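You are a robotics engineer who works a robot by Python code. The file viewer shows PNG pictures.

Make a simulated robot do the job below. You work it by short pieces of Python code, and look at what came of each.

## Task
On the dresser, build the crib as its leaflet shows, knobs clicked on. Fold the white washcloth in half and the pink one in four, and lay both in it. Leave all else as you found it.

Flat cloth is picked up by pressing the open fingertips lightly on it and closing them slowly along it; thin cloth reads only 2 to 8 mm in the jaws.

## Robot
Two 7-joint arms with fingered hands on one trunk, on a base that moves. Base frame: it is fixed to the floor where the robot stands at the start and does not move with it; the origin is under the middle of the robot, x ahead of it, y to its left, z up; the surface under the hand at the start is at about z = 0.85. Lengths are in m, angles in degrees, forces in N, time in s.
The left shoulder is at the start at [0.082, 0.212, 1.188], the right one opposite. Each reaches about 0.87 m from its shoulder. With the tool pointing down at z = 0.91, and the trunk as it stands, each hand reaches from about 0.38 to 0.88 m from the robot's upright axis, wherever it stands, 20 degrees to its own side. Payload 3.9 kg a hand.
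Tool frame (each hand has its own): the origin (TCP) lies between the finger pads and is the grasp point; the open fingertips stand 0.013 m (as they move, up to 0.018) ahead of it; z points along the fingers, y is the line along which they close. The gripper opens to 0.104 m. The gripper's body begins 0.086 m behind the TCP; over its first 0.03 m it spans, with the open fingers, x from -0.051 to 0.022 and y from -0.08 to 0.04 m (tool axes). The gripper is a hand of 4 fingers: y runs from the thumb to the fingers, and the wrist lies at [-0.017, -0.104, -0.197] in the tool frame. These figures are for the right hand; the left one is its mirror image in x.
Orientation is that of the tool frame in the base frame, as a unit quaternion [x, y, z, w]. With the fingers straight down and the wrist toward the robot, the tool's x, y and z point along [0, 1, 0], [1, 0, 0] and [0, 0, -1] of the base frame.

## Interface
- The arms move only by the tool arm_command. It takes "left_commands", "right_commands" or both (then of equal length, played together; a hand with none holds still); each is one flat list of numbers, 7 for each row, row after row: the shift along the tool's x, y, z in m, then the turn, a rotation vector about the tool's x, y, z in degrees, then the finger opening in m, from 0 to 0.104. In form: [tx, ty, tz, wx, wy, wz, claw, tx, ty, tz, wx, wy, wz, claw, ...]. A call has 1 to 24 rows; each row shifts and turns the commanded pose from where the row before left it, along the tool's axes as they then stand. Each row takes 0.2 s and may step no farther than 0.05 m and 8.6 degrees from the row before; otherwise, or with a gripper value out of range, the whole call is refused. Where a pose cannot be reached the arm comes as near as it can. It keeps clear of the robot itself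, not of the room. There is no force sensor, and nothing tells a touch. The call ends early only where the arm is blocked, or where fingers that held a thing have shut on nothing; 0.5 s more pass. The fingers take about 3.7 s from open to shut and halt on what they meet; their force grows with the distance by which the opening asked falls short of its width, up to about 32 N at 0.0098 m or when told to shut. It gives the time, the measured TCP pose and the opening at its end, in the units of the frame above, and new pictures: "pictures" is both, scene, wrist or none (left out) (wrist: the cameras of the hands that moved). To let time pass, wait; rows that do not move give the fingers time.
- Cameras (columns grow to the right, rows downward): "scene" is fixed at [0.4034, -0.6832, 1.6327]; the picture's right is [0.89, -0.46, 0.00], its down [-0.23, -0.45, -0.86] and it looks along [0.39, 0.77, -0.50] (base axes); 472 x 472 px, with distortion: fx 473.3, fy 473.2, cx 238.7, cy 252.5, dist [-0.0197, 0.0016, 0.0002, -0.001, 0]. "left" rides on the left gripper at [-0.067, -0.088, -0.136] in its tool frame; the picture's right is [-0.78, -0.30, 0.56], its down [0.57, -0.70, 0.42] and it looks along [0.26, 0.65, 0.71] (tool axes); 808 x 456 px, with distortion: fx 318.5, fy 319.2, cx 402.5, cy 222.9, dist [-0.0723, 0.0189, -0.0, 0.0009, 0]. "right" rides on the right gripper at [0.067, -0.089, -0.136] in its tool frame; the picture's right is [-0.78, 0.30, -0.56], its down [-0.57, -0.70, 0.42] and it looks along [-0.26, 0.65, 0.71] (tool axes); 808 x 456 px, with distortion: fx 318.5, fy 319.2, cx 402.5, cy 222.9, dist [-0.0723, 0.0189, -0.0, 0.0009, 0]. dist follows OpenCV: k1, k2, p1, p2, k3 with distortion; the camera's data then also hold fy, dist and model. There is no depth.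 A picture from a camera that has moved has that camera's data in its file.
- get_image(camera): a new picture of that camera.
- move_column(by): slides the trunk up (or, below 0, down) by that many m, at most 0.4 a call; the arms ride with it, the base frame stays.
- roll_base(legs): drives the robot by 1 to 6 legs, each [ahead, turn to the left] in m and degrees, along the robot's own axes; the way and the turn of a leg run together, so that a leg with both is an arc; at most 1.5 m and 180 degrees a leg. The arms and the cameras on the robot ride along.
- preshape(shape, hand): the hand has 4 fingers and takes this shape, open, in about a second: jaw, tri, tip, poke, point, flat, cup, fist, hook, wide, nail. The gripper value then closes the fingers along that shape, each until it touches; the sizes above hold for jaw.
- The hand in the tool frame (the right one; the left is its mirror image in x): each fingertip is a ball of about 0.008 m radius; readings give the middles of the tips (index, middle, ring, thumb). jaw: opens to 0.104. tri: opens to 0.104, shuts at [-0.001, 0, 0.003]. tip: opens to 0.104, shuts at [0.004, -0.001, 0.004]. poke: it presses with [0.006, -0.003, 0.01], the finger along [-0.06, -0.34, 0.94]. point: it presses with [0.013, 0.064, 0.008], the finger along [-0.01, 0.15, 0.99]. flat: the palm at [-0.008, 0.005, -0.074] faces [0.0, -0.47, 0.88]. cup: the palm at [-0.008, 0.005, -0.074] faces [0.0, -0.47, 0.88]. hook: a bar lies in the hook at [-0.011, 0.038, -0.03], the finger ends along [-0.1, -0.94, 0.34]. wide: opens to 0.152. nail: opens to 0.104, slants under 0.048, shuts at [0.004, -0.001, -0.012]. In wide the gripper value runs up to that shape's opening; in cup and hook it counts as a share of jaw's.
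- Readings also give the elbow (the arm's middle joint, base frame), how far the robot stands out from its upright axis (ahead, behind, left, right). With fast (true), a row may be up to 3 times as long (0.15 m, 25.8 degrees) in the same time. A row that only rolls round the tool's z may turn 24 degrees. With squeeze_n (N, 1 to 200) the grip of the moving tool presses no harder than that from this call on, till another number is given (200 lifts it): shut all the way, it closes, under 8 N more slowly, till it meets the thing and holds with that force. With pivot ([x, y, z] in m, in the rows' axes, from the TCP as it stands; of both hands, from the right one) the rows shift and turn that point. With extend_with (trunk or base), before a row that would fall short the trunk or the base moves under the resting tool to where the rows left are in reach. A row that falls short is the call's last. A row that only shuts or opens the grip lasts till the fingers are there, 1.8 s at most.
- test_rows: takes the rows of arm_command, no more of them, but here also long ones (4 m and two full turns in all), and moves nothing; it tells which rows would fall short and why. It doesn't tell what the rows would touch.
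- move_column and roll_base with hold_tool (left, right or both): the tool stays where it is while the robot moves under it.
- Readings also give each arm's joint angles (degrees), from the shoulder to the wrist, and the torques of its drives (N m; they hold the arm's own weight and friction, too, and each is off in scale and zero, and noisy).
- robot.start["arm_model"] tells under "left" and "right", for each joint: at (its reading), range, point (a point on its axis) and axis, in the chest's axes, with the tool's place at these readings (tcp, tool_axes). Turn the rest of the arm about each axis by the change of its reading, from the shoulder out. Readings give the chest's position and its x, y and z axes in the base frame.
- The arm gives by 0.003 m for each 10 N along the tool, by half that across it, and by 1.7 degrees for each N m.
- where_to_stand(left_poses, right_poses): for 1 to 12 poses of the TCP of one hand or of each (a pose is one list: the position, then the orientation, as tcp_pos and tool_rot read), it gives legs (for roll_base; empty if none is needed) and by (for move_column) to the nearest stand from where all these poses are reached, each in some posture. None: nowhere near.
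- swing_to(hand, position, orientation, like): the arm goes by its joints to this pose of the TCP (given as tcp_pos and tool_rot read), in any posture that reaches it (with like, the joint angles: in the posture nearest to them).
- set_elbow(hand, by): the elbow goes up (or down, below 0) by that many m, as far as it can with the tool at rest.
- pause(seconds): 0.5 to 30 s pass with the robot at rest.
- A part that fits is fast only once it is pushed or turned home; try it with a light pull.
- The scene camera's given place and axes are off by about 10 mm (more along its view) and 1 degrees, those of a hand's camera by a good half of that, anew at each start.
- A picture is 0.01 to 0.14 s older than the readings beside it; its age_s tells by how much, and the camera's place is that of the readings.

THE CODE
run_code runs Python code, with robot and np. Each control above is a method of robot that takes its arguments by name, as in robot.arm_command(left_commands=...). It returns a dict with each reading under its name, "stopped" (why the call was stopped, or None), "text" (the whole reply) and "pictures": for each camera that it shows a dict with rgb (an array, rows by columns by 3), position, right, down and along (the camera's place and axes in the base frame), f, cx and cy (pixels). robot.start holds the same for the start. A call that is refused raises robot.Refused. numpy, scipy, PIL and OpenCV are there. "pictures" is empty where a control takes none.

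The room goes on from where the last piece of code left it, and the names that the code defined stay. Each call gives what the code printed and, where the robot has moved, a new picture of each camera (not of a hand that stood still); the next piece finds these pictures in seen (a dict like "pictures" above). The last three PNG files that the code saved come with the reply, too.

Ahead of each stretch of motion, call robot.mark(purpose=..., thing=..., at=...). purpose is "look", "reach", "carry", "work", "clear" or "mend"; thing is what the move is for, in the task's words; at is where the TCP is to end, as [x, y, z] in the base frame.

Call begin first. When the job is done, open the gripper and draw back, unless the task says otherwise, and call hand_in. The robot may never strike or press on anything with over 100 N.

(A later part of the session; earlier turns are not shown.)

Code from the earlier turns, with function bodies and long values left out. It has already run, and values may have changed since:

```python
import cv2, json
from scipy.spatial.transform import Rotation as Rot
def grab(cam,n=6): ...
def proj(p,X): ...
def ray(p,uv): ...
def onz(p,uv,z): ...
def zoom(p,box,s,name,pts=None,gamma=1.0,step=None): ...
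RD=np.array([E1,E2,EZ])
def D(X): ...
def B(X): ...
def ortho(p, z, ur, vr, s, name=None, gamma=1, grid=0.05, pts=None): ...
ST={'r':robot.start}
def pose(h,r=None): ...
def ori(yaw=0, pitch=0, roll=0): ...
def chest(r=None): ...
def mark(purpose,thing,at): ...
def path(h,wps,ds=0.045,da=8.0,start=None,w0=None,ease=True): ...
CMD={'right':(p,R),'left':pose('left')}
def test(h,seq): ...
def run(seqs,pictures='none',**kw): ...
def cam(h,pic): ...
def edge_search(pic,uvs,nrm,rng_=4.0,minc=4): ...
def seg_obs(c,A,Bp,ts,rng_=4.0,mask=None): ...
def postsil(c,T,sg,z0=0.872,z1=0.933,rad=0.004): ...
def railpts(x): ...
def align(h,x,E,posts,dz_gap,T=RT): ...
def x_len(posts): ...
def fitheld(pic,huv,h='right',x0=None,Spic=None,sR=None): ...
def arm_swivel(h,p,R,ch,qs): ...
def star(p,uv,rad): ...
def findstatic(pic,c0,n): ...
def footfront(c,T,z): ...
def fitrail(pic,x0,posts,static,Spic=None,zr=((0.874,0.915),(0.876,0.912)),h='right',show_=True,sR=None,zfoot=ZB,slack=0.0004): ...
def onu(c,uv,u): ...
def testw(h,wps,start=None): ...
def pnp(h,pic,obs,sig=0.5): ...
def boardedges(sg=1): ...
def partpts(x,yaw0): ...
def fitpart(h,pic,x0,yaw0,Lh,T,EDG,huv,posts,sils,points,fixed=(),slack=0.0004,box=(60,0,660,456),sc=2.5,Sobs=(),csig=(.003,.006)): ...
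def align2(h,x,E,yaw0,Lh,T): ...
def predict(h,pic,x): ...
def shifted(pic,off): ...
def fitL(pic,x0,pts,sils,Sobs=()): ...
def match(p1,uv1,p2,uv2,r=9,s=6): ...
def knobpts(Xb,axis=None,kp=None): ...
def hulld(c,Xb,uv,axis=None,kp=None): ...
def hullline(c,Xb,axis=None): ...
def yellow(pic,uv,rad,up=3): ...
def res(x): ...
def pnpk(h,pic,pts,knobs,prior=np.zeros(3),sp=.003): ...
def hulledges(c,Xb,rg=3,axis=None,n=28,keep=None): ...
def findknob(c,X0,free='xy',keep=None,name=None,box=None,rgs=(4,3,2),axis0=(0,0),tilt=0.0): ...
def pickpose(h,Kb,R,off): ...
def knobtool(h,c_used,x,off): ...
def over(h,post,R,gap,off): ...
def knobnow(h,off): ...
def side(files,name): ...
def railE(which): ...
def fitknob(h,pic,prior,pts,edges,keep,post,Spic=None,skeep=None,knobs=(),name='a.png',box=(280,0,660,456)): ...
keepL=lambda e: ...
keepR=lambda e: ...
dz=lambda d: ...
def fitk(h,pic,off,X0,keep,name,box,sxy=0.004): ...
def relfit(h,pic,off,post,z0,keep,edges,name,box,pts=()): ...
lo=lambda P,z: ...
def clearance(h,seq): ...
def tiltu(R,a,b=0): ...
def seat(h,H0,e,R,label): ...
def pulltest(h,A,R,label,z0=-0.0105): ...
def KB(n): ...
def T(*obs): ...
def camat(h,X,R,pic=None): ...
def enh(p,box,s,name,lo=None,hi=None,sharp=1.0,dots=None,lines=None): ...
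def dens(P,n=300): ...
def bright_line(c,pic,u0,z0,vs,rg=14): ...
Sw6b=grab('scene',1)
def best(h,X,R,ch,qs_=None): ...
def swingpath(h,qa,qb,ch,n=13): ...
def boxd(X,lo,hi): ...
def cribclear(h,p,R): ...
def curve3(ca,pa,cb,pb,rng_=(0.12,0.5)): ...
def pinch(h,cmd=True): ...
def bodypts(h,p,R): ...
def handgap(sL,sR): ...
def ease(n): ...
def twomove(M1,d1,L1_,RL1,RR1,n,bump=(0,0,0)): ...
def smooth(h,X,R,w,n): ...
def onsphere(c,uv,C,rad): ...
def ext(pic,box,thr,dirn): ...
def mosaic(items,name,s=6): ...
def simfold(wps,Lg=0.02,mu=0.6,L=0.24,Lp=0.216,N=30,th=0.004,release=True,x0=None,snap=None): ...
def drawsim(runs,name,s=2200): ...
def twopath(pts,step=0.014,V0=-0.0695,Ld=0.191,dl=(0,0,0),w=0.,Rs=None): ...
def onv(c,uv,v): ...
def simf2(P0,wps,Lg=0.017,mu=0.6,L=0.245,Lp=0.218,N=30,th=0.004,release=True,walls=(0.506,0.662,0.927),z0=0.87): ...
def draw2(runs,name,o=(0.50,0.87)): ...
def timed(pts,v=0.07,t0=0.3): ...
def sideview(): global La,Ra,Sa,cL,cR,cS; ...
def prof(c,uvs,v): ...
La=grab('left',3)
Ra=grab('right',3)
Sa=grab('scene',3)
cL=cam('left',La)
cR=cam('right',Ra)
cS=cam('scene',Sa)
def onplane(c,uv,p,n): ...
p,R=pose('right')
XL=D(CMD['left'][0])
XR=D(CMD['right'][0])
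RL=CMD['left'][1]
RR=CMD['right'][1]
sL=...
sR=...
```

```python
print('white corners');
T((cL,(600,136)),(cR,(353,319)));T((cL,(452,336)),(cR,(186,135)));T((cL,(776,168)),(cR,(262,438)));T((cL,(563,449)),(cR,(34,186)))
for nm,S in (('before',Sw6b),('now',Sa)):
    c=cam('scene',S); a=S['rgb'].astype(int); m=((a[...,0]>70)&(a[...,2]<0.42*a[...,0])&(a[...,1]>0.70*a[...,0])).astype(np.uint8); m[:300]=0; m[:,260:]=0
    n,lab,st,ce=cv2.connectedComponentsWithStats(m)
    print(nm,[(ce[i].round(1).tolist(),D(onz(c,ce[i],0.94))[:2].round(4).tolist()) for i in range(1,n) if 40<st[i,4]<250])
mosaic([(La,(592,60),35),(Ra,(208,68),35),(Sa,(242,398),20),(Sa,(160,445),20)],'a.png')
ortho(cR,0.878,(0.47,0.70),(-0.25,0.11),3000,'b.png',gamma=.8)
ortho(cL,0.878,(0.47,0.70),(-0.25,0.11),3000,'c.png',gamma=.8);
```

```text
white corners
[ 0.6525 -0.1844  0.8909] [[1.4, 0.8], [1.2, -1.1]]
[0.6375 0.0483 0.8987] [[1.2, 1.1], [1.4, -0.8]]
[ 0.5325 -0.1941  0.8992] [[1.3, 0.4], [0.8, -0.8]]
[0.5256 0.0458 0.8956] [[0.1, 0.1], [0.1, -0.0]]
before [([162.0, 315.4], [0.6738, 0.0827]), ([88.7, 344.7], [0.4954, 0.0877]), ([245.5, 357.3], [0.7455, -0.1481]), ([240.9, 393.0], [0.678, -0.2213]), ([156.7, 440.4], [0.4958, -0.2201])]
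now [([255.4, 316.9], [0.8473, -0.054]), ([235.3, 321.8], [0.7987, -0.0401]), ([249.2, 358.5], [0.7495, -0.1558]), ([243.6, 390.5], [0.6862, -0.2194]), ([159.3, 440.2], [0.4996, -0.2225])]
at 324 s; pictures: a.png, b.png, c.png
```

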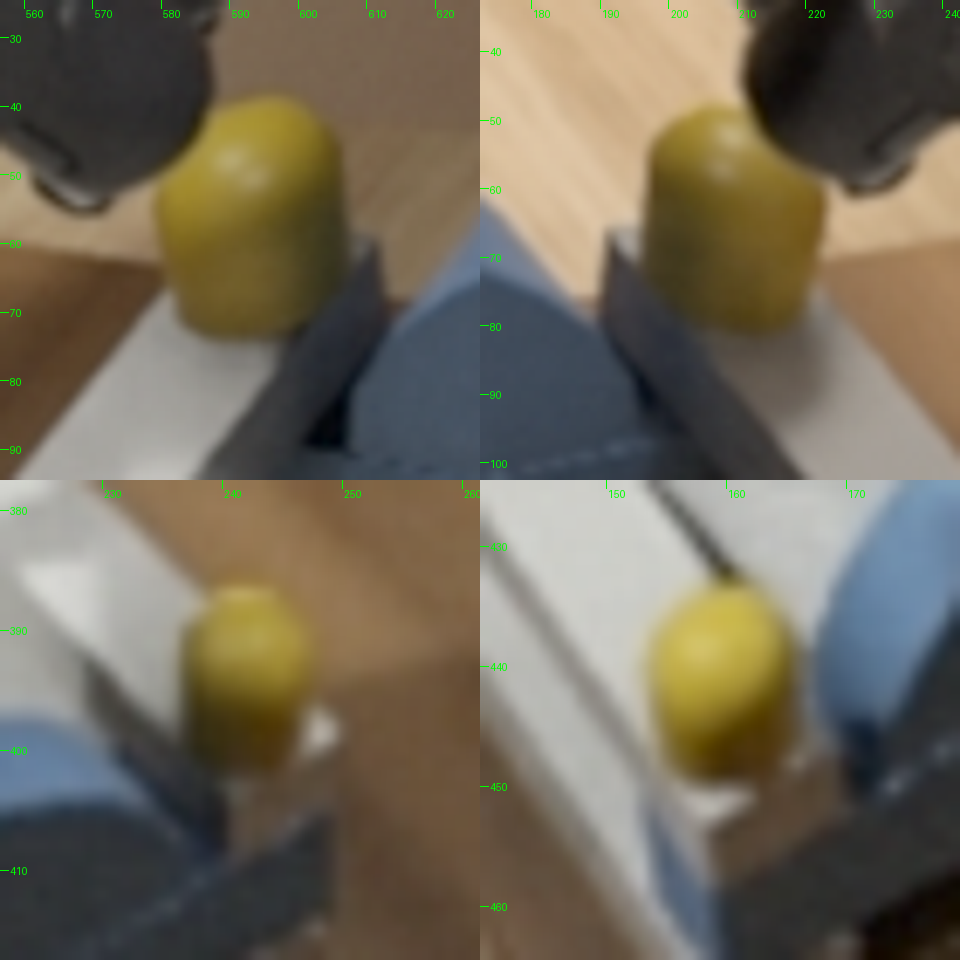

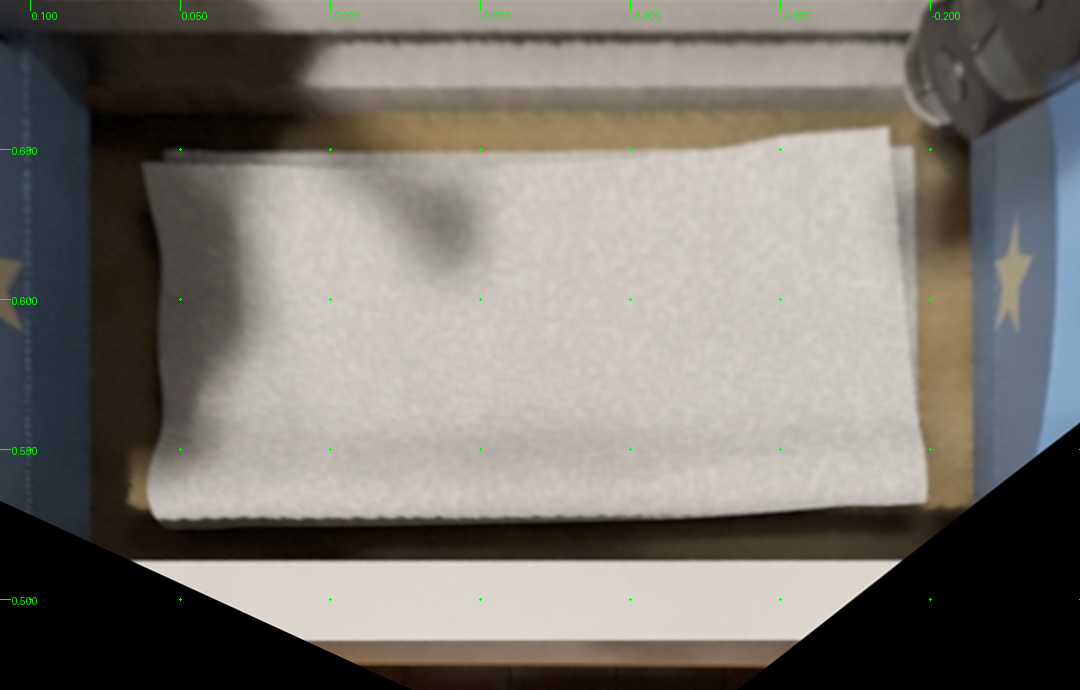

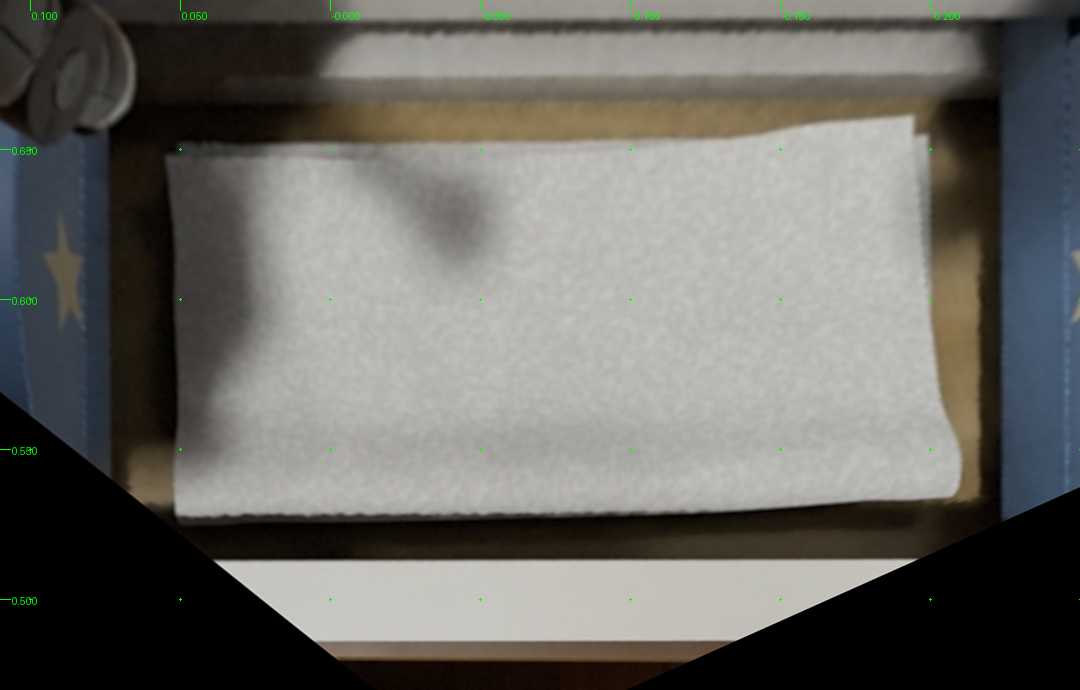

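```python
ch=chest()
qL=[[55.8,52.2,-76.5,115.6,31.3,-60.5,68.7],[40,40,-30,110,60,-60,0],[20,20,0,110,30,-30,60],[60,30,-60,90,0,-30,60]]
for yaw in (0,15,30):
    for pit in (40,55):
        print('pick',yaw,pit,arm_swivel('left',B([0.75,0.06,1.21]),ori(yaw,pit),ch,qL)[:2])
qR=[[37.6,65.1,-58.9,120.1,36.1,-54.8,51.9],[50,30,-60,100,20,-50,60],[70,30,-70,90,30,-50,60]]
for byaw in (0,15,25):
    c2=(ch[0],Rot.from_euler('z',byaw,degrees=True).as_matrix().T@RD) if byaw else ch
    for X in ([0.51,0.21,1.11],[0.62,0.21,1.0],[0.54,0.21,0.88]):
        print(byaw,X,'R',arm_swivel('right',B(X),ori(20),c2,qR)[:1],'L',arm_swivel('left',B(np.array(X)+[0,0.19,0]),ori(0,0,-30),c2,qL)[:1])
print(RD, ch[1])
```

```text
pick 0 40 [(41, [36.0, 29.0, -42.0, 103.0, -18.0, -62.0, 64.0], [0.33, 0.31, 1.17]), (39, [48.0, 44.0, -58.0, 105.0, -11.0, -65.0, 82.0], [0.35, 0.36, 1.24])]
pick 0 55 [(46, [31.0, 30.0, -44.0, 98.0, -43.0, -52.0, 82.0], [0.3, 0.32, 1.15]), (44, [45.0, 44.0, -62.0, 100.0, -36.0, -61.0, 98.0], [0.34, 0.37, 1.23])]
pick 15 40 [(37, [41.0, 23.0, -46.0, 96.0, -26.0, -78.0, 72.0], [0.35, 0.28, 1.17]), (32, [52.0, 35.0, -61.0, 99.0, -14.0, -83.0, 86.0], [0.38, 0.32, 1.23])]
pick 15 55 [(44, [37.0, 23.0, -49.0, 92.0, -47.0, -71.0, 84.0], [0.33, 0.28, 1.16]), (35, [49.0, 34.0, -65.0, 94.0, -34.0, -80.0, 95.0], [0.37, 0.32, 1.22])]
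pick 30 40 [(23, [47.0, 16.0, -48.0, 85.0, -31.0, -92.0, 79.0], [0.37, 0.23, 1.19]), (17, [57.0, 26.0, -62.0, 88.0, -15.0, -98.0, 90.0], [0.4, 0.27, 1.24])]
pick 30 55 [(28, [43.0, 15.0, -51.0, 81.0, -49.0, -87.0, 85.0], [0.35, 0.24, 1.17]), (20, [54.0, 24.0, -66.0, 84.0, -33.0, -95.0, 94.0], [0.38, 0.27, 1.22])]
0 [0.51, 0.21, 1.11] R [(29, [72.0, 10.0, -78.0, 100.0, 34.0, -86.0, 84.0], [0.42, -0.19, 1.28])] L [(25, [-7.0, 32.0, 33.0, 119.0, 69.0, -89.0, 8.0], [0.12, 0.38, 1.12])]
0 [0.62, 0.21, 1.0] R [(25, [67.0, 2.0, -81.0, 69.0, 30.0, -63.0, 73.0], [0.4, -0.16, 1.24])] L [(53, [5.0, 66.0, -13.0, 91.0, 94.0, -44.0, 4.0], [0.17, 0.47, 1.24])]
0 [0.54, 0.21, 0.88] R [(21, [53.0, -2.0, -91.0, 65.0, 14.0, -59.0, 84.0], [0.35, -0.16, 1.18])] L [(61, [23.0, 80.0, -78.0, 83.0, 27.0, 20.0, 84.0], [0.2, 0.49, 1.3])]
15 [0.51, 0.21, 1.11] R [(23, [66.0, 28.0, -75.0, 114.0, 33.0, -92.0, 91.0], [0.47, -0.19, 1.28])] L [(32, [7.0, 53.0, 0.0, 112.0, 79.0, -68.0, 15.0], [0.07, 0.46, 1.19])]
15 [0.62, 0.21, 1.0] R [(46, [61.0, 25.0, -79.0, 88.0, 27.0, -69.0, 82.0], [0.46, -0.18, 1.24])] L [(62, [29.0, 48.0, -26.0, 79.0, 83.0, -53.0, 3.0], [0.17, 0.45, 1.2])]
15 [0.54, 0.21, 0.88] R [(41, [50.0, 18.0, -89.0, 82.0, 12.0, -65.0, 94.0], [0.42, -0.17, 1.18])] L [(65, [17.0, 48.0, -30.0, 79.0, 89.0, -41.0, -10.0], [0.12, 0.44, 1.18])]
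25 [0.51, 0.21, 1.11] R [(21, [62.0, 41.0, -73.0, 123.0, 32.0, -94.0, 96.0], [0.51, -0.18, 1.28])] L [(39, [25.0, 53.0, -20.0, 105.0, 82.0, -64.0, 16.0], [0.06, 0.47, 1.22])]
25 [0.62, 0.21, 1.0] R [(44, [56.0, 39.0, -78.0, 99.0, 26.0, -71.0, 88.0], [0.49, -0.19, 1.25])] L [(65, [51.0, 43.0, -52.0, 67.0, 97.0, -45.0, -1.0], [0.18, 0.45, 1.25])]
25 [0.54, 0.21, 0.88] R [(47, [47.0, 31.0, -88.0, 92.0, 11.0, -68.0, 101.0], [0.46, -0.17, 1.19])] L [(60, [39.0, 45.0, -56.0, 69.0, 104.0, -35.0, -14.0], [0.13, 0.45, 1.21])]
[[ 0.98444191  0.17571037  0.        ]
 [-0.17571037  0.98444191  0.        ]
 [ 0.          0.          1.        ]] [[ 9.847e-01  1.740e-01 -4.000e-04]
 [-1.740e-01  9.847e-01  0.000e+00]
 [ 4.000e-04  1.000e-04  1.000e+00]]
at 324 s; pictures: none, as the robot has not moved
```

```python
RP=ori(18,48)
def tipsy(w): return 0.0085+w/2   # y of the finger balls
def tcp_for(F,R,w,h='left'):      # F: middle between the index and middle finger balls (dresser frame)
    return np.array(F)-D(R.apply([0.001 if h=='left' else -0.001,tipsy(w),0.0045]))
Fpre=np.array([0.765,0.060,1.285])
Xpre=tcp_for(Fpre,RP,0.08); print(Xpre, D(B(Xpre)+RP.apply([0,-0.049,0.002])))
sL=path('left',[([0.595,0.035,1.14],ori(-10,15),0.04),([0.61,0.04,1.235],ori(6,35),0.06),(Xpre,RP,0.08)],ds=0.03,da=6)
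sR=path('right',[([0.56,-0.15,1.11],ori(12,0,55),0.038)],ds=0.03,da=5)
print(len(sL),len(sR),clearance('left',sL),clearance('right',sR),handgap(sL,sR+[sR[-1]]*20))
print(test('left',sL));print(test('right',sR))
print([ (D(p+R.apply([0,-tipsy(w),0.002])).round(3).tolist()) for p,R,w in sL[-5:]])
print([ (D(p+R.apply([0,tipsy(w),0.004])).round(3).tolist()) for p,R,w in sL[-7:]])
```

```text
[0.73126406 0.04798707 1.25196856] [0.70149494 0.03831449 1.21421621]
13 12 0.027 0.087 0.076
every row is in reach
every row is in reach
[[0.584, 0.037, 1.213], [0.602, 0.037, 1.216], [0.63, 0.037, 1.217], [0.664, 0.038, 1.217], [0.702, 0.038, 1.215]]
[[0.636, 0.039, 1.229], [0.641, 0.042, 1.248], [0.649, 0.045, 1.259], [0.667, 0.048, 1.267], [0.695, 0.052, 1.275], [0.728, 0.055, 1.281], [0.765, 0.059, 1.285]]
at 324 s; pictures: scene
```

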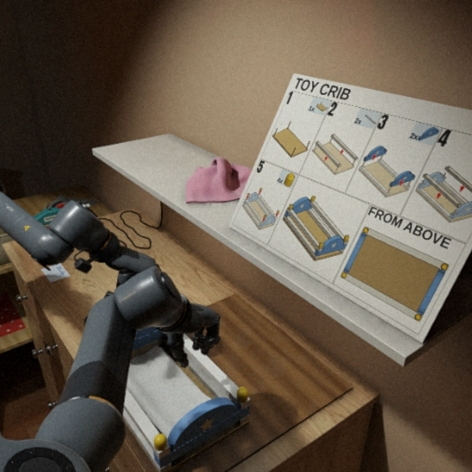

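```python
Fpre=np.array([0.742,0.056,1.266]); Xpre=tcp_for(Fpre,RP,0.08)
sL=path('left',[([0.595,0.035,1.13],ori(-10,15),0.04),([0.615,0.04,1.22],ori(6,35),0.06),(Xpre,RP,0.08)],ds=0.03,da=6)
print([ (D(p+R.apply([0,tipsy(w),0.004])).round(3).tolist()) for p,R,w in sL[-5:]],clearance('left',sL))
mark('reach','pink washcloth',Xpre)
run({'left':sL,'right':sR})
def look(names=('a.png','b.png','c.png'),sbox=(0,60,330,330)):
    global La,Ra,Sa,cL,cR,cS
    La=grab('left',4);Ra=grab('right',4);Sa=grab('scene',4);cL=cam('left',La);cR=cam('right',Ra);cS=cam('scene',Sa)
    zoom(La,(0,0,808,456),1.6,'a.png',gamma=.8);zoom(Ra,(0,0,808,456),1.6,'b.png',gamma=.8);zoom(Sa,sbox,1100/(sbox[2]-sbox[0]),'c.png',gamma=.8)
look()
```

```text
[[0.643, 0.041, 1.229], [0.652, 0.045, 1.242], [0.673, 0.048, 1.252], [0.705, 0.051, 1.26], [0.742, 0.055, 1.266]] 0.051
left at [0.7067 0.0447 1.2332] err mm [-1.6  0.7  0.2] deg [-0.    0.1  -0.16] w 0.0789 q [64.5, 40.7, -77.8, 106.9, -12.6, -96.3, 99.7] elb [0.4  0.33 1.29] t 327.1
right at [ 0.5588 -0.1488  1.1103] err mm [-1.2  1.2  0.3] deg [ 0.01 -0.03  0.02] w 0.0381 q [19.0, 80.5, -35.8, 123.1, 110.7, -22.5, 25.0] elb [ 0.2  -0.51  1.31] t 327.1
at 327 s; pictures: scene, right, left, a.png, b.png, c.png
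```

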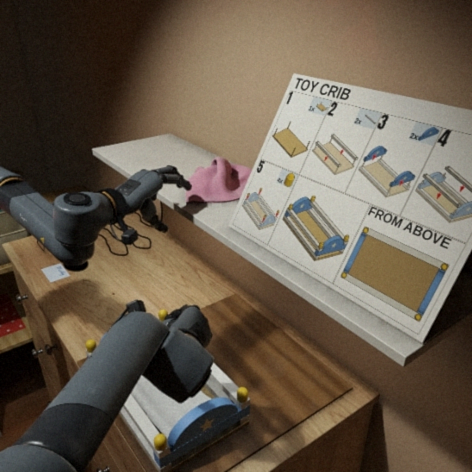

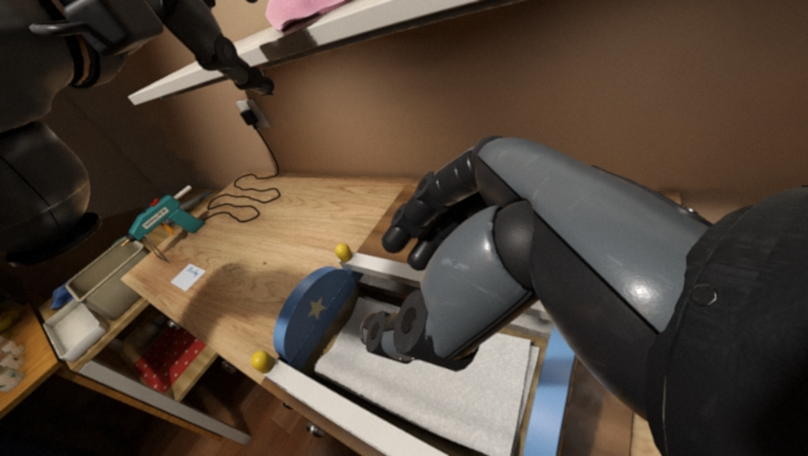

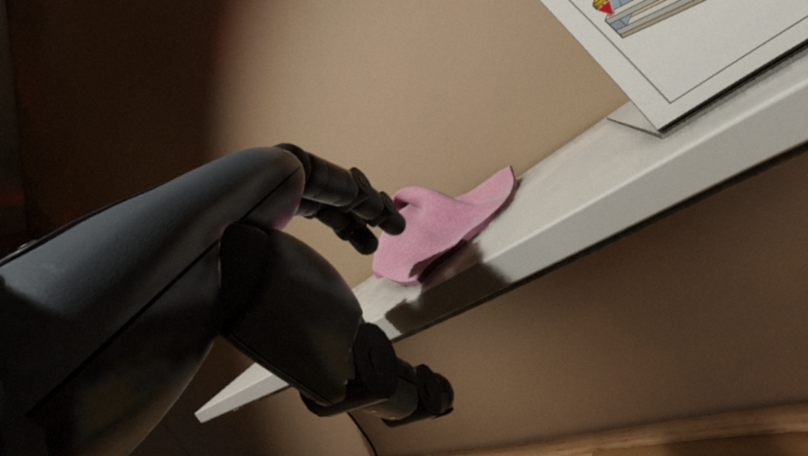

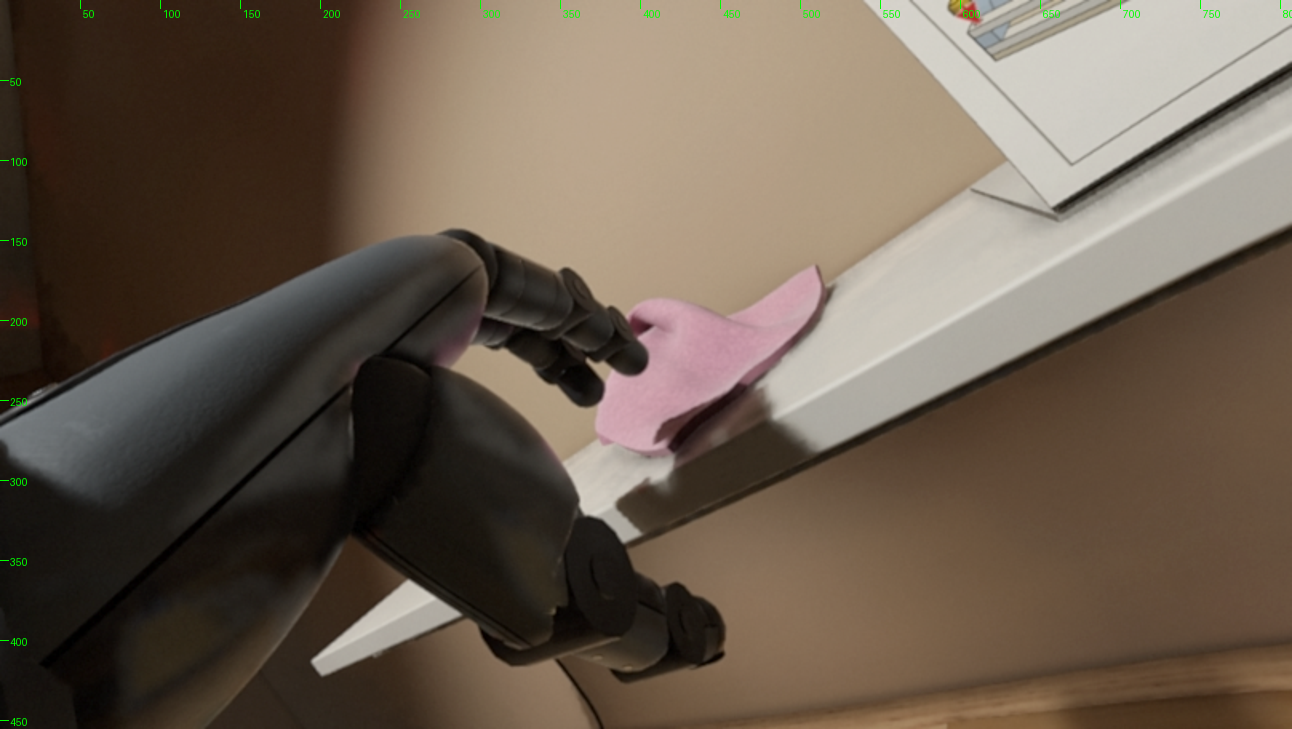

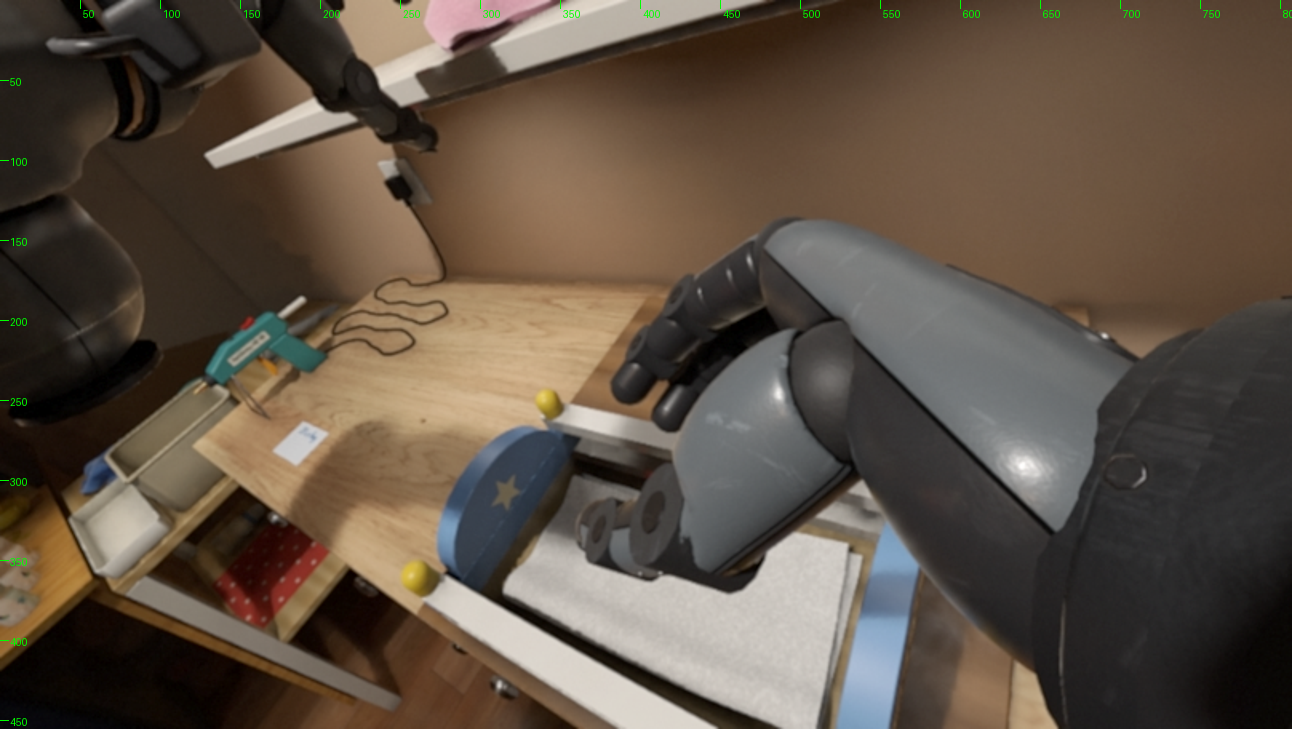

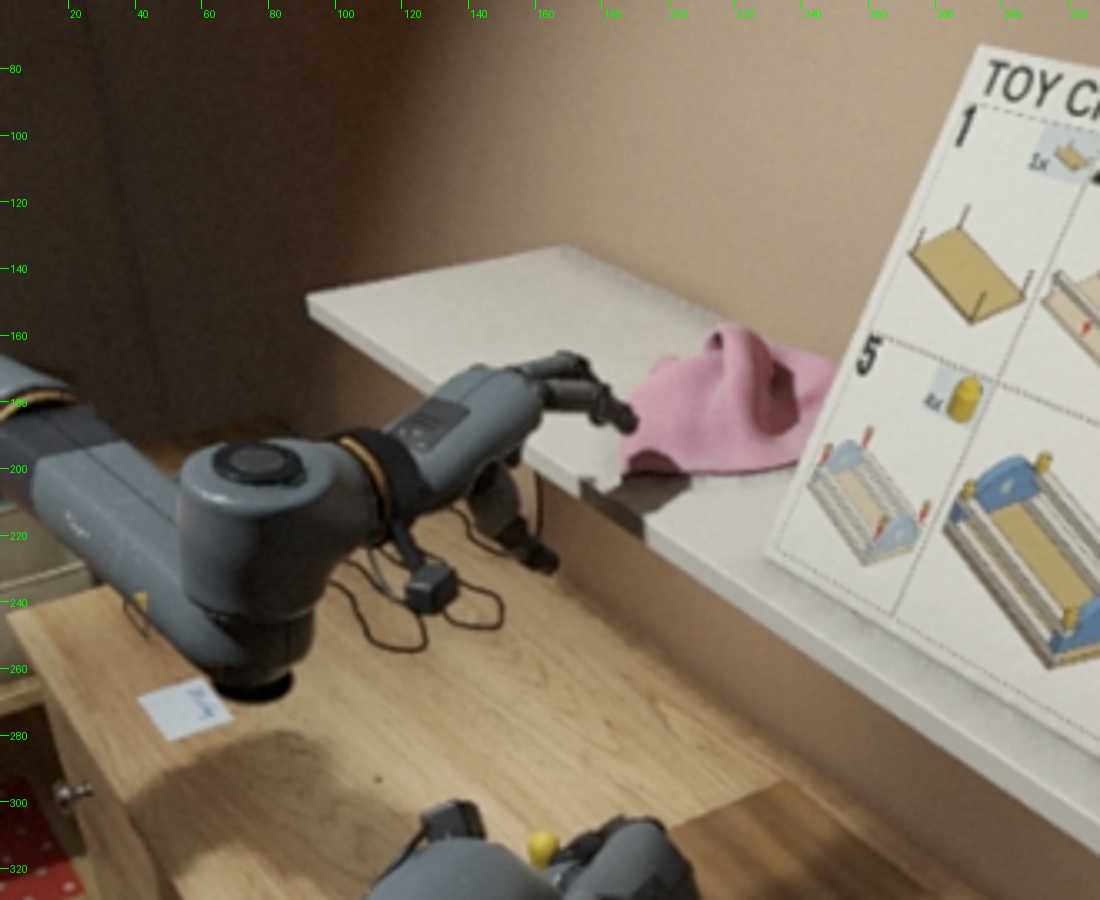

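```python
enh(La,(355,150,535,320),6,'a.png',lo=10,hi=230);enh(Ra,(240,0,370,80),8,'b.png',lo=10,hi=230);enh(Sa,(170,150,260,225),11,'c.png',lo=10,hi=230)
print(D(cL['position']),D(cR['position']),ST['r']['left_fingertips'])
```

```text
[ 0.58418386 -0.06502622  1.26083335] [ 0.48718765 -0.24390805  1.24143188] [[-0.0111, 0.047, 0.0037], [0.011, 0.0477, 0.0032], [0.0305, -0.0079, -0.0545], [0.0, -0.049, 0.0022]]
at 327 s; pictures: a.png, b.png, c.png
```

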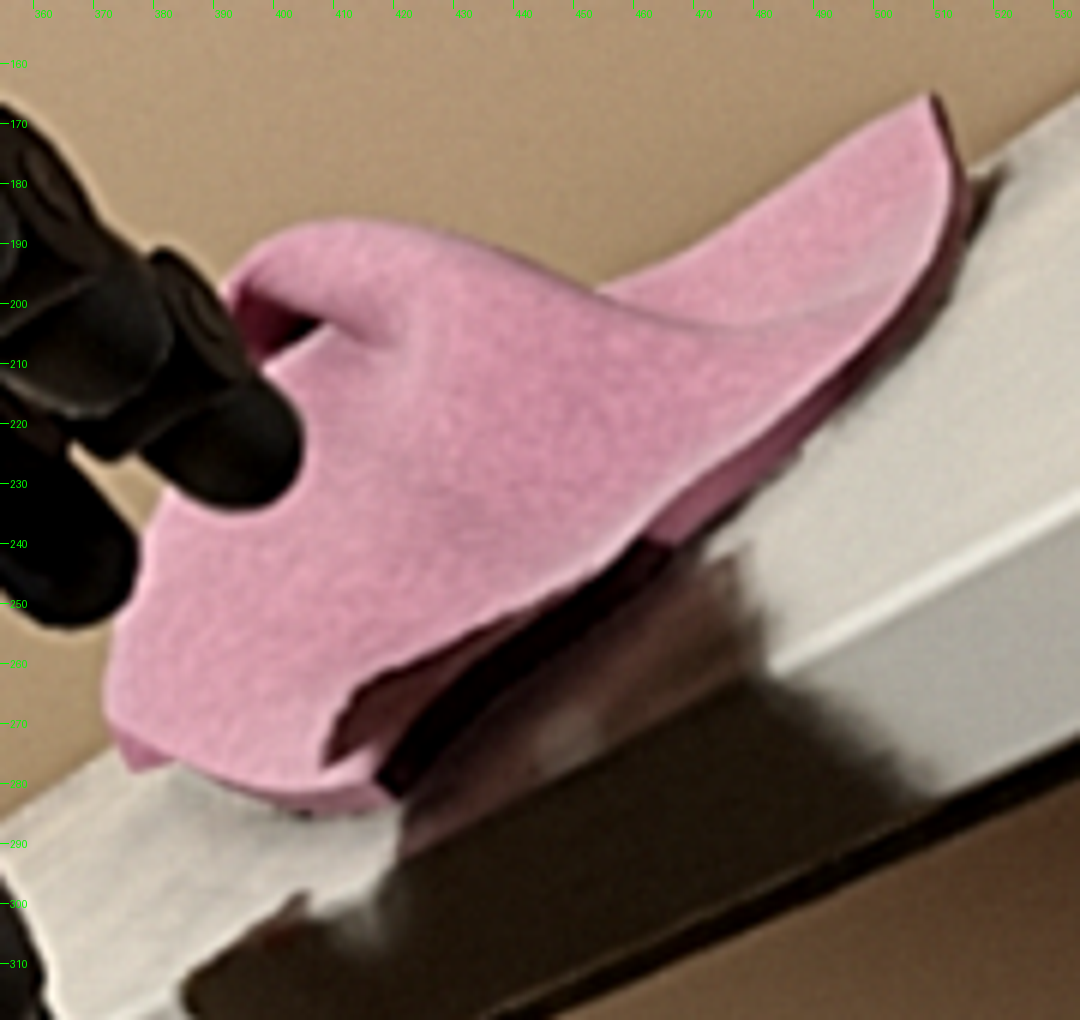

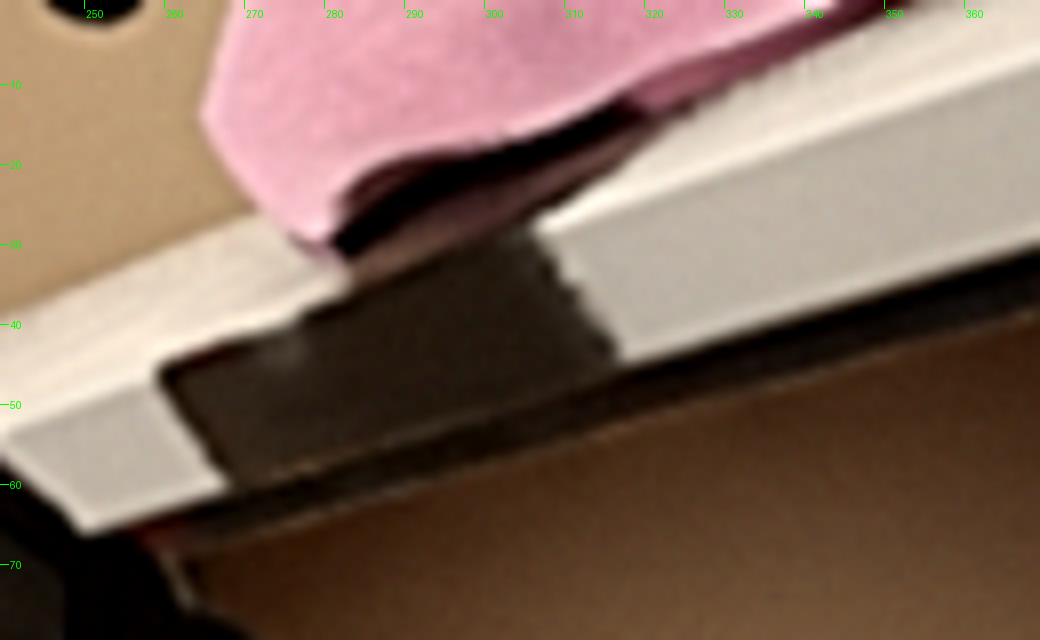

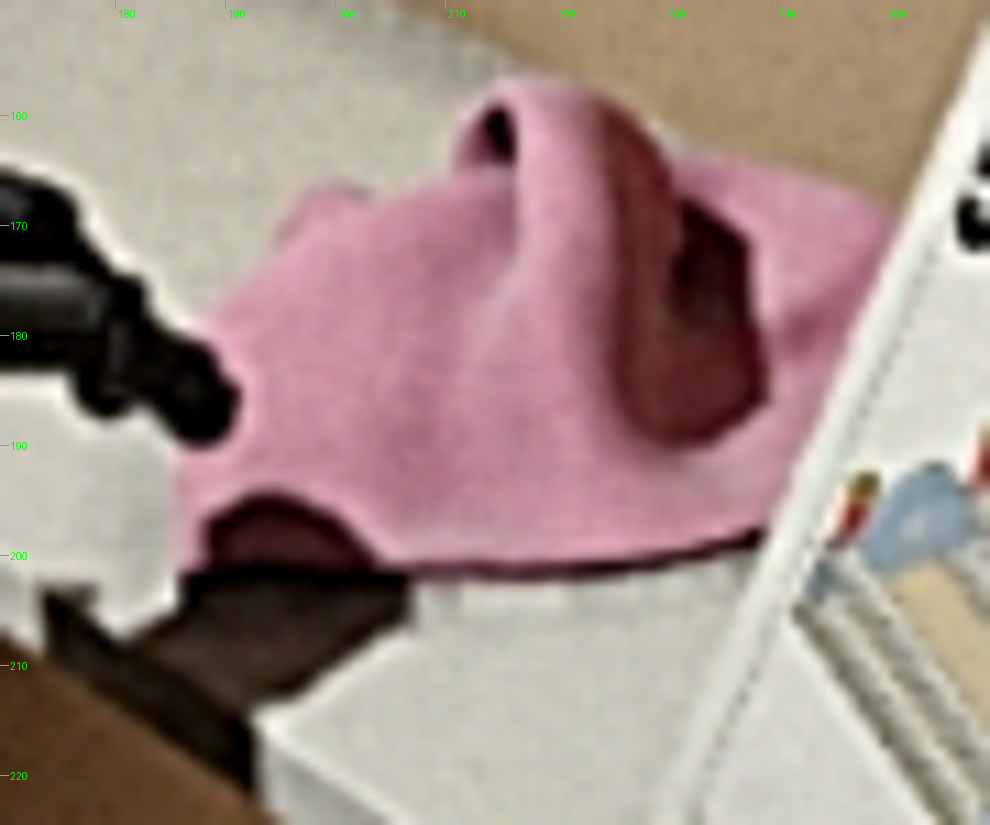

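```python
A=T((cL,(415.5,278.5)),(cR,(280.5,29.5)),(cS,(185.7,200.7)))
T((cL,(415.5,278.5)),(cS,(185.7,200.7)));T((cL,(415.5,278.5)),(cR,(280.5,29.5)))
for uv in [(481,261),(533,232),(385,311),(700,138)]: print('edge',[onu(cL,np.array(uv,float),u).round(4) for u in (0.718,0.722)])
for uv in [(510,283),(533,272),(437,319)]: print('lower edge',[onu(cL,np.array(uv,float),u).round(4) for u in (0.718,0.722)])
for uv in [(308,28),(368,6),(245,51)]: print('edge R',[onu(cR,np.array(uv,float),u).round(4) for u in (0.718,0.722)])
for uv in [(193,215),(204,223)]: print('edge S',[onu(cS,np.array(uv,float),u).round(4) for u in (0.718,0.722)])
curve3(cL,[(422,269),(435,257),(450,246),(465,233),(480,221),(495,208)],cS,[(186,201),(200,201),(215,201),(228,200),(238,197.5)],rng_=(0.15,0.4))
curve3(cL,[(408,281),(398,280),(385,277),(373,269)],cS,[(185.7,201),(185.5,195),(185.7,188),(187,181)],rng_=(0.15,0.4))
print(proj(cL,B([A+[0.035,0.005,0]])),proj(cS,B([A+[0.035,0.005,0]])))
p,R=pose('left'); print([ (D(p+R.apply(t)).round(4),proj(cL,p+R.apply(t)).round(0),proj(cS,p+R.apply(t)).round(1),proj(cR,p+R.apply(t)).round(1)) for t in ST['r']['left_fingertips']])
```

```text
[0.7428 0.0577 1.2267] [[1.0, 3.9], [-0.5, -2.6], [0.1, -0.0]]
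[0.7401 0.054  1.2293] [[0.9, 0.3], [-0.2, -0.2]]
[0.7448 0.0595 1.2265] [[0.6, 3.8], [-0.1, -2.6]]
edge [array([7.1800e-01, 7.0000e-04, 1.2257e+00]), array([0.722 , 0.0026, 1.2246])]
edge [array([ 0.718 , -0.0269,  1.2259]), array([ 0.722 , -0.0257,  1.2249])]
edge [array([0.718 , 0.0699, 1.2265]), array([0.722 , 0.0739, 1.2255])]
edge [array([ 0.718 , -0.0895,  1.2261]), array([ 0.722 , -0.0902,  1.2251])]
lower edge [array([ 0.718 , -0.0046,  1.2102]), array([ 0.722 , -0.0028,  1.2087])]
lower edge [array([ 0.718 , -0.0166,  1.2103]), array([ 0.722 , -0.0152,  1.2088])]
lower edge [array([0.718 , 0.0422, 1.2092]), array([0.722 , 0.0454, 1.2076])]
edge R [array([ 0.718 , -0.0049,  1.2194]), array([ 7.220e-01, -8.000e-04,  1.219e+00])]
edge R [array([ 0.718 , -0.0745,  1.2197]), array([ 0.722 , -0.0715,  1.2193])]
edge R [array([0.718 , 0.0982, 1.2201]), array([0.722 , 0.1042, 1.2198])]
edge S [array([ 0.718 , -0.0102,  1.2271]), array([ 0.722 , -0.0035,  1.2233])]
edge S [array([ 0.718 , -0.0495,  1.2254]), array([ 0.722 , -0.0432,  1.2216])]
(422, 269) [0.7349 0.0425 1.2336] 0.0
(435, 257) [0.7416 0.0347 1.2346] 0.0
(450, 246) [0.7534 0.0289 1.2336] 0.0
(465, 233) [0.7629 0.0202 1.234 ] 0.0
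(480, 221) [0.775  0.0125 1.2337] 0.0
(495, 208) [0.7875 0.0038 1.2338] 0.0
(408, 281) [0.748  0.0667 1.2292] 0.0
(398, 280) [0.7561 0.0799 1.2318] 0.0
(385, 277) [0.7695 0.0999 1.2367] 0.0
(373, 269) [0.7784 0.1133 1.2463] 1.3
[[431.42734622 262.06882307]] [[198.58924717 195.8632708 ]]
[(array([0.7427, 0.0446, 1.2656]), array([[393., 222.]]), array([[188. , 185.3]]), array([[266.3, -19.8]])), (array([0.736 , 0.0657, 1.2665]), array([[365., 241.]]), array([[179.9, 182.5]]), array([[248.3, -11.7]])), (array([0.6538, 0.0597, 1.2639]), array([[269., 315.]]), array([[145.3, 194.2]]), array([[180.4,  18.7]])), (array([0.6769, 0.0352, 1.1954]), array([[434., 395.]]), array([[164.6, 226.6]]), array([[264.6,  81.6]]))]
at 327 s; pictures: none, as the robot has not moved
```

```python
RP=ori(21,48)
def fing(h='left',r=None):
    r=r or ST['r']; p,R=pose(h,r); t=np.array(r[h+'_fingertips']); return D(p+R.apply((t[0]+t[1])/2)),D(p+R.apply(t[3]))
F1=np.array([0.7765,0.0630,1.2365])
mark('reach','pink washcloth',tcp_for(F1,RP,0.06))
sL=path('left',[(tcp_for([0.768,0.061,1.260],RP,0.066),RP,0.06),(tcp_for([0.7765,0.063,1.250],RP,0.06),RP,0.06)],ds=0.01,da=3)
CM0=CMD['left']; sL+= [(B(tcp_for([0.7765,0.063,z],RP,0.06)),RP,0.06) for z in (1.246,1.242,1.239,1.2365)]
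print(len(sL)); t0=ST['r']['left_joint torques']
r=run({'left':sL}); print(fing(),r['left_fingertips'],t0,r['left_joint torques'])
look(sbox=(100,120,290,260))
```

```text
9
left at [0.7487 0.052  1.2106] err mm [-1.   0.3 -0.3] deg [-0.28 -0.11  0.  ] w 0.0588 q [65.3, 36.9, -78.9, 95.6, -12.1, -92.3, 102.6] elb [0.4  0.31 1.29] t 329.2
(array([0.77410388, 0.06277534, 1.23625996]), array([0.72656975, 0.04372416, 1.17976317])) [[-0.01, 0.0374, 0.0037], [0.0117, 0.0377, 0.003], [0.0305, -0.0079, -0.0545], [0.0004, -0.0387, 0.0031]] [21.5, 5.32, 12.44, 4.3, -1.15, -0.14, -0.03] [23.67, 4.4, 12.1, 3.57, -1.11, -0.26, 0.0]
at 329 s; pictures: scene, left, a.png, b.png, c.png
```

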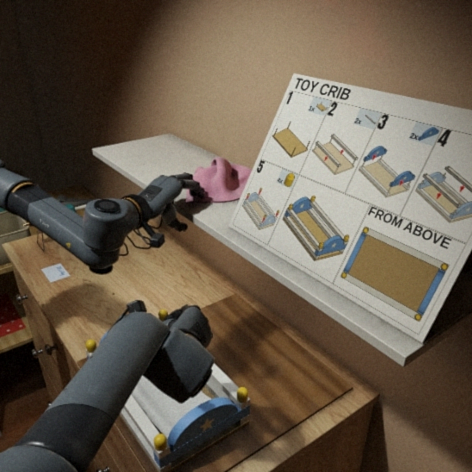

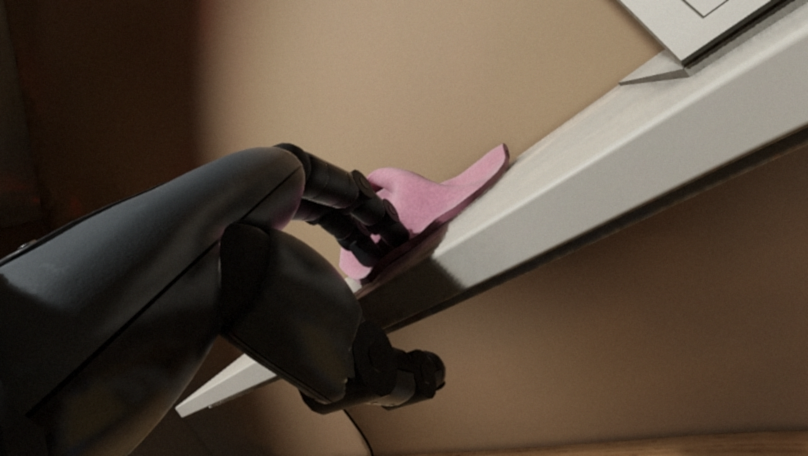

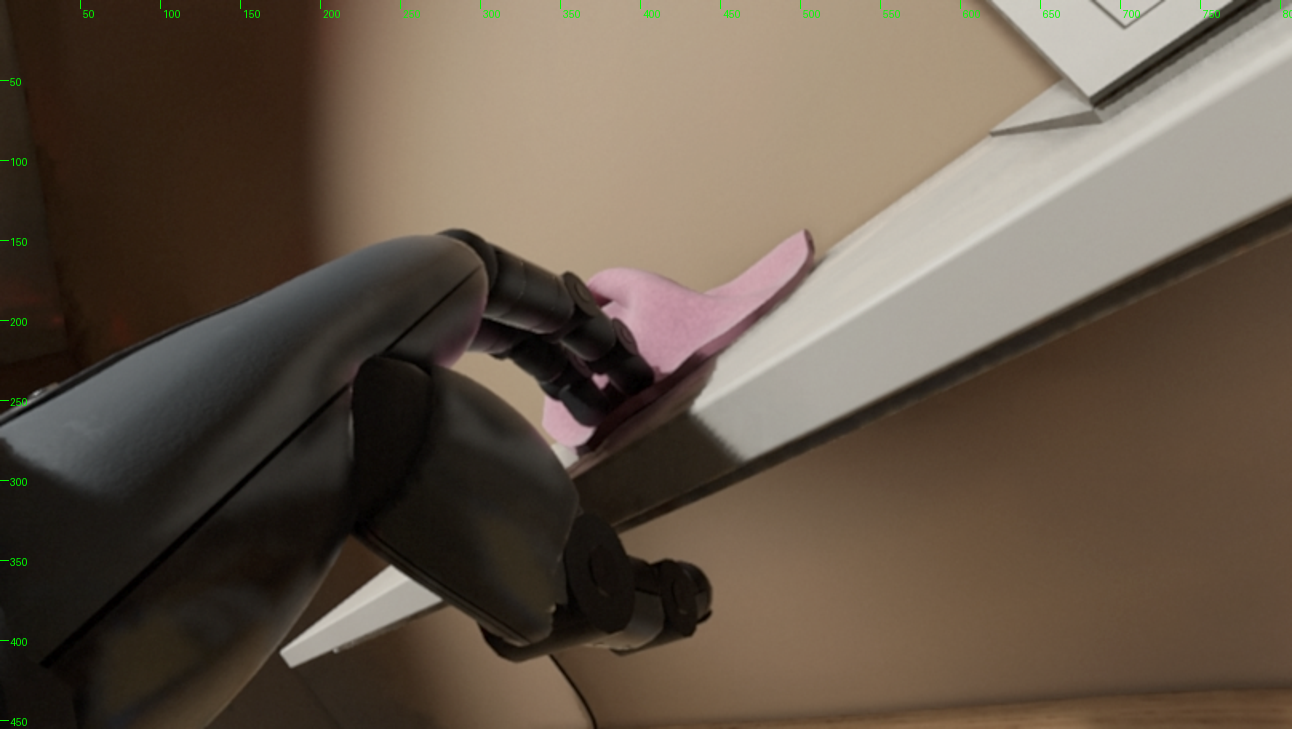

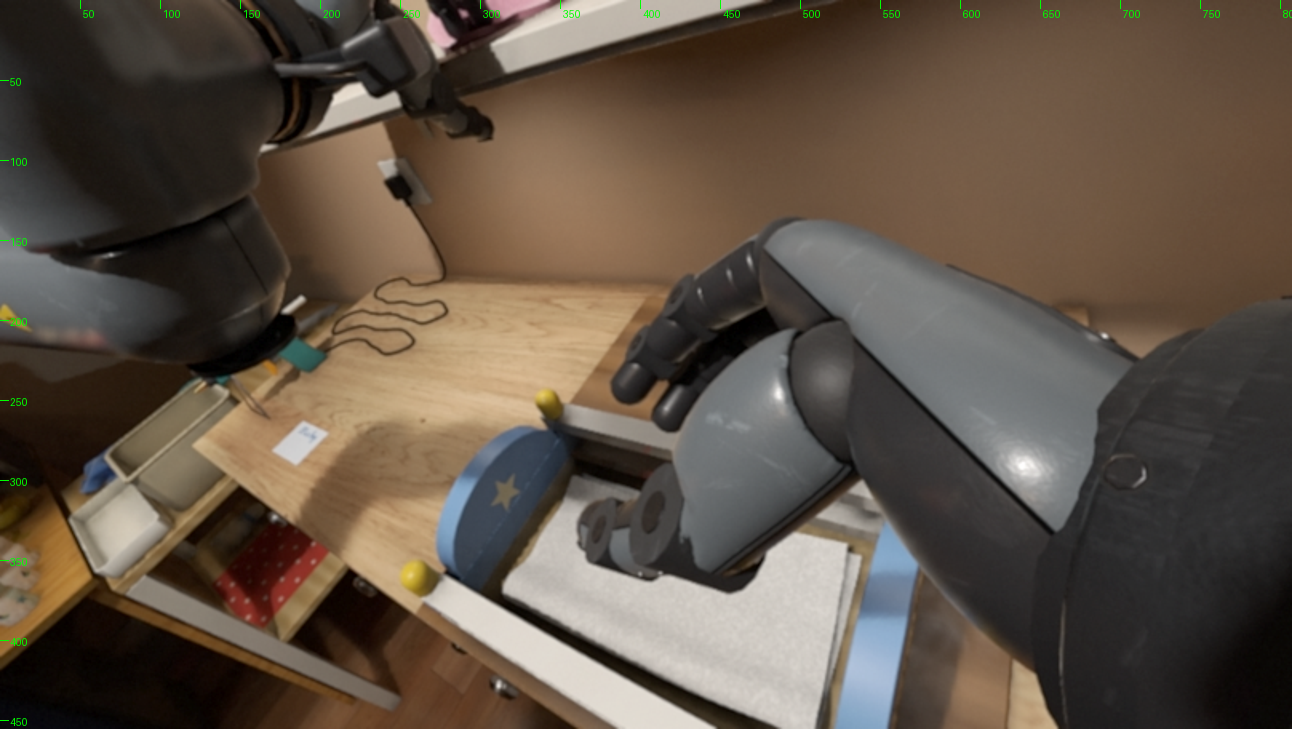

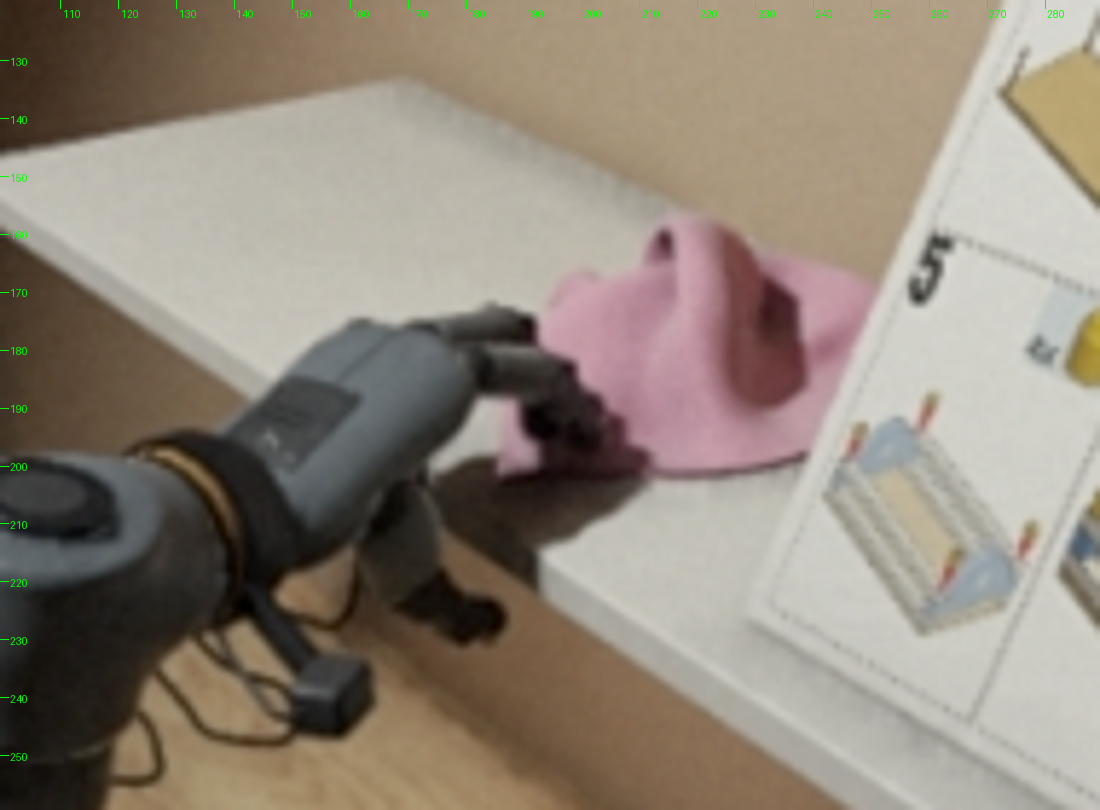

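```python
mark('work','pink washcloth',tcp_for([0.724,0.051,1.2345],RP,0.06))
r=run({'left':[(B(tcp_for([0.7765,0.063,1.234],RP,0.06)),RP,0.06)]}); print(fing(),r['left_fingertips'],r['left_joint torques'])
La=grab('left',4);cL=cam('left',La);enh(La,(320,170,480,310),6,'a.png',lo=0,hi=120)
```

```text
left at [0.7486 0.0519 1.2088] err mm [-1.1  0.2  0.4] deg [-0.27 -0.26 -0.02] w 0.0594 q [65.1, 36.8, -79.0, 95.4, -12.4, -92.3, 102.8] elb [0.4  0.31 1.28] t 330.0
(array([0.77425104, 0.06226819, 1.23425627]), array([0.7265306 , 0.04365761, 1.1779044 ])) [[-0.01, 0.0374, 0.0037], [0.0107, 0.0375, 0.0036], [0.0305, -0.0079, -0.0545], [0.0004, -0.0387, 0.0031]] [21.91, 4.07, 11.38, 3.65, -0.8, -0.2, -0.04]
at 330 s; pictures: scene, a.png
```

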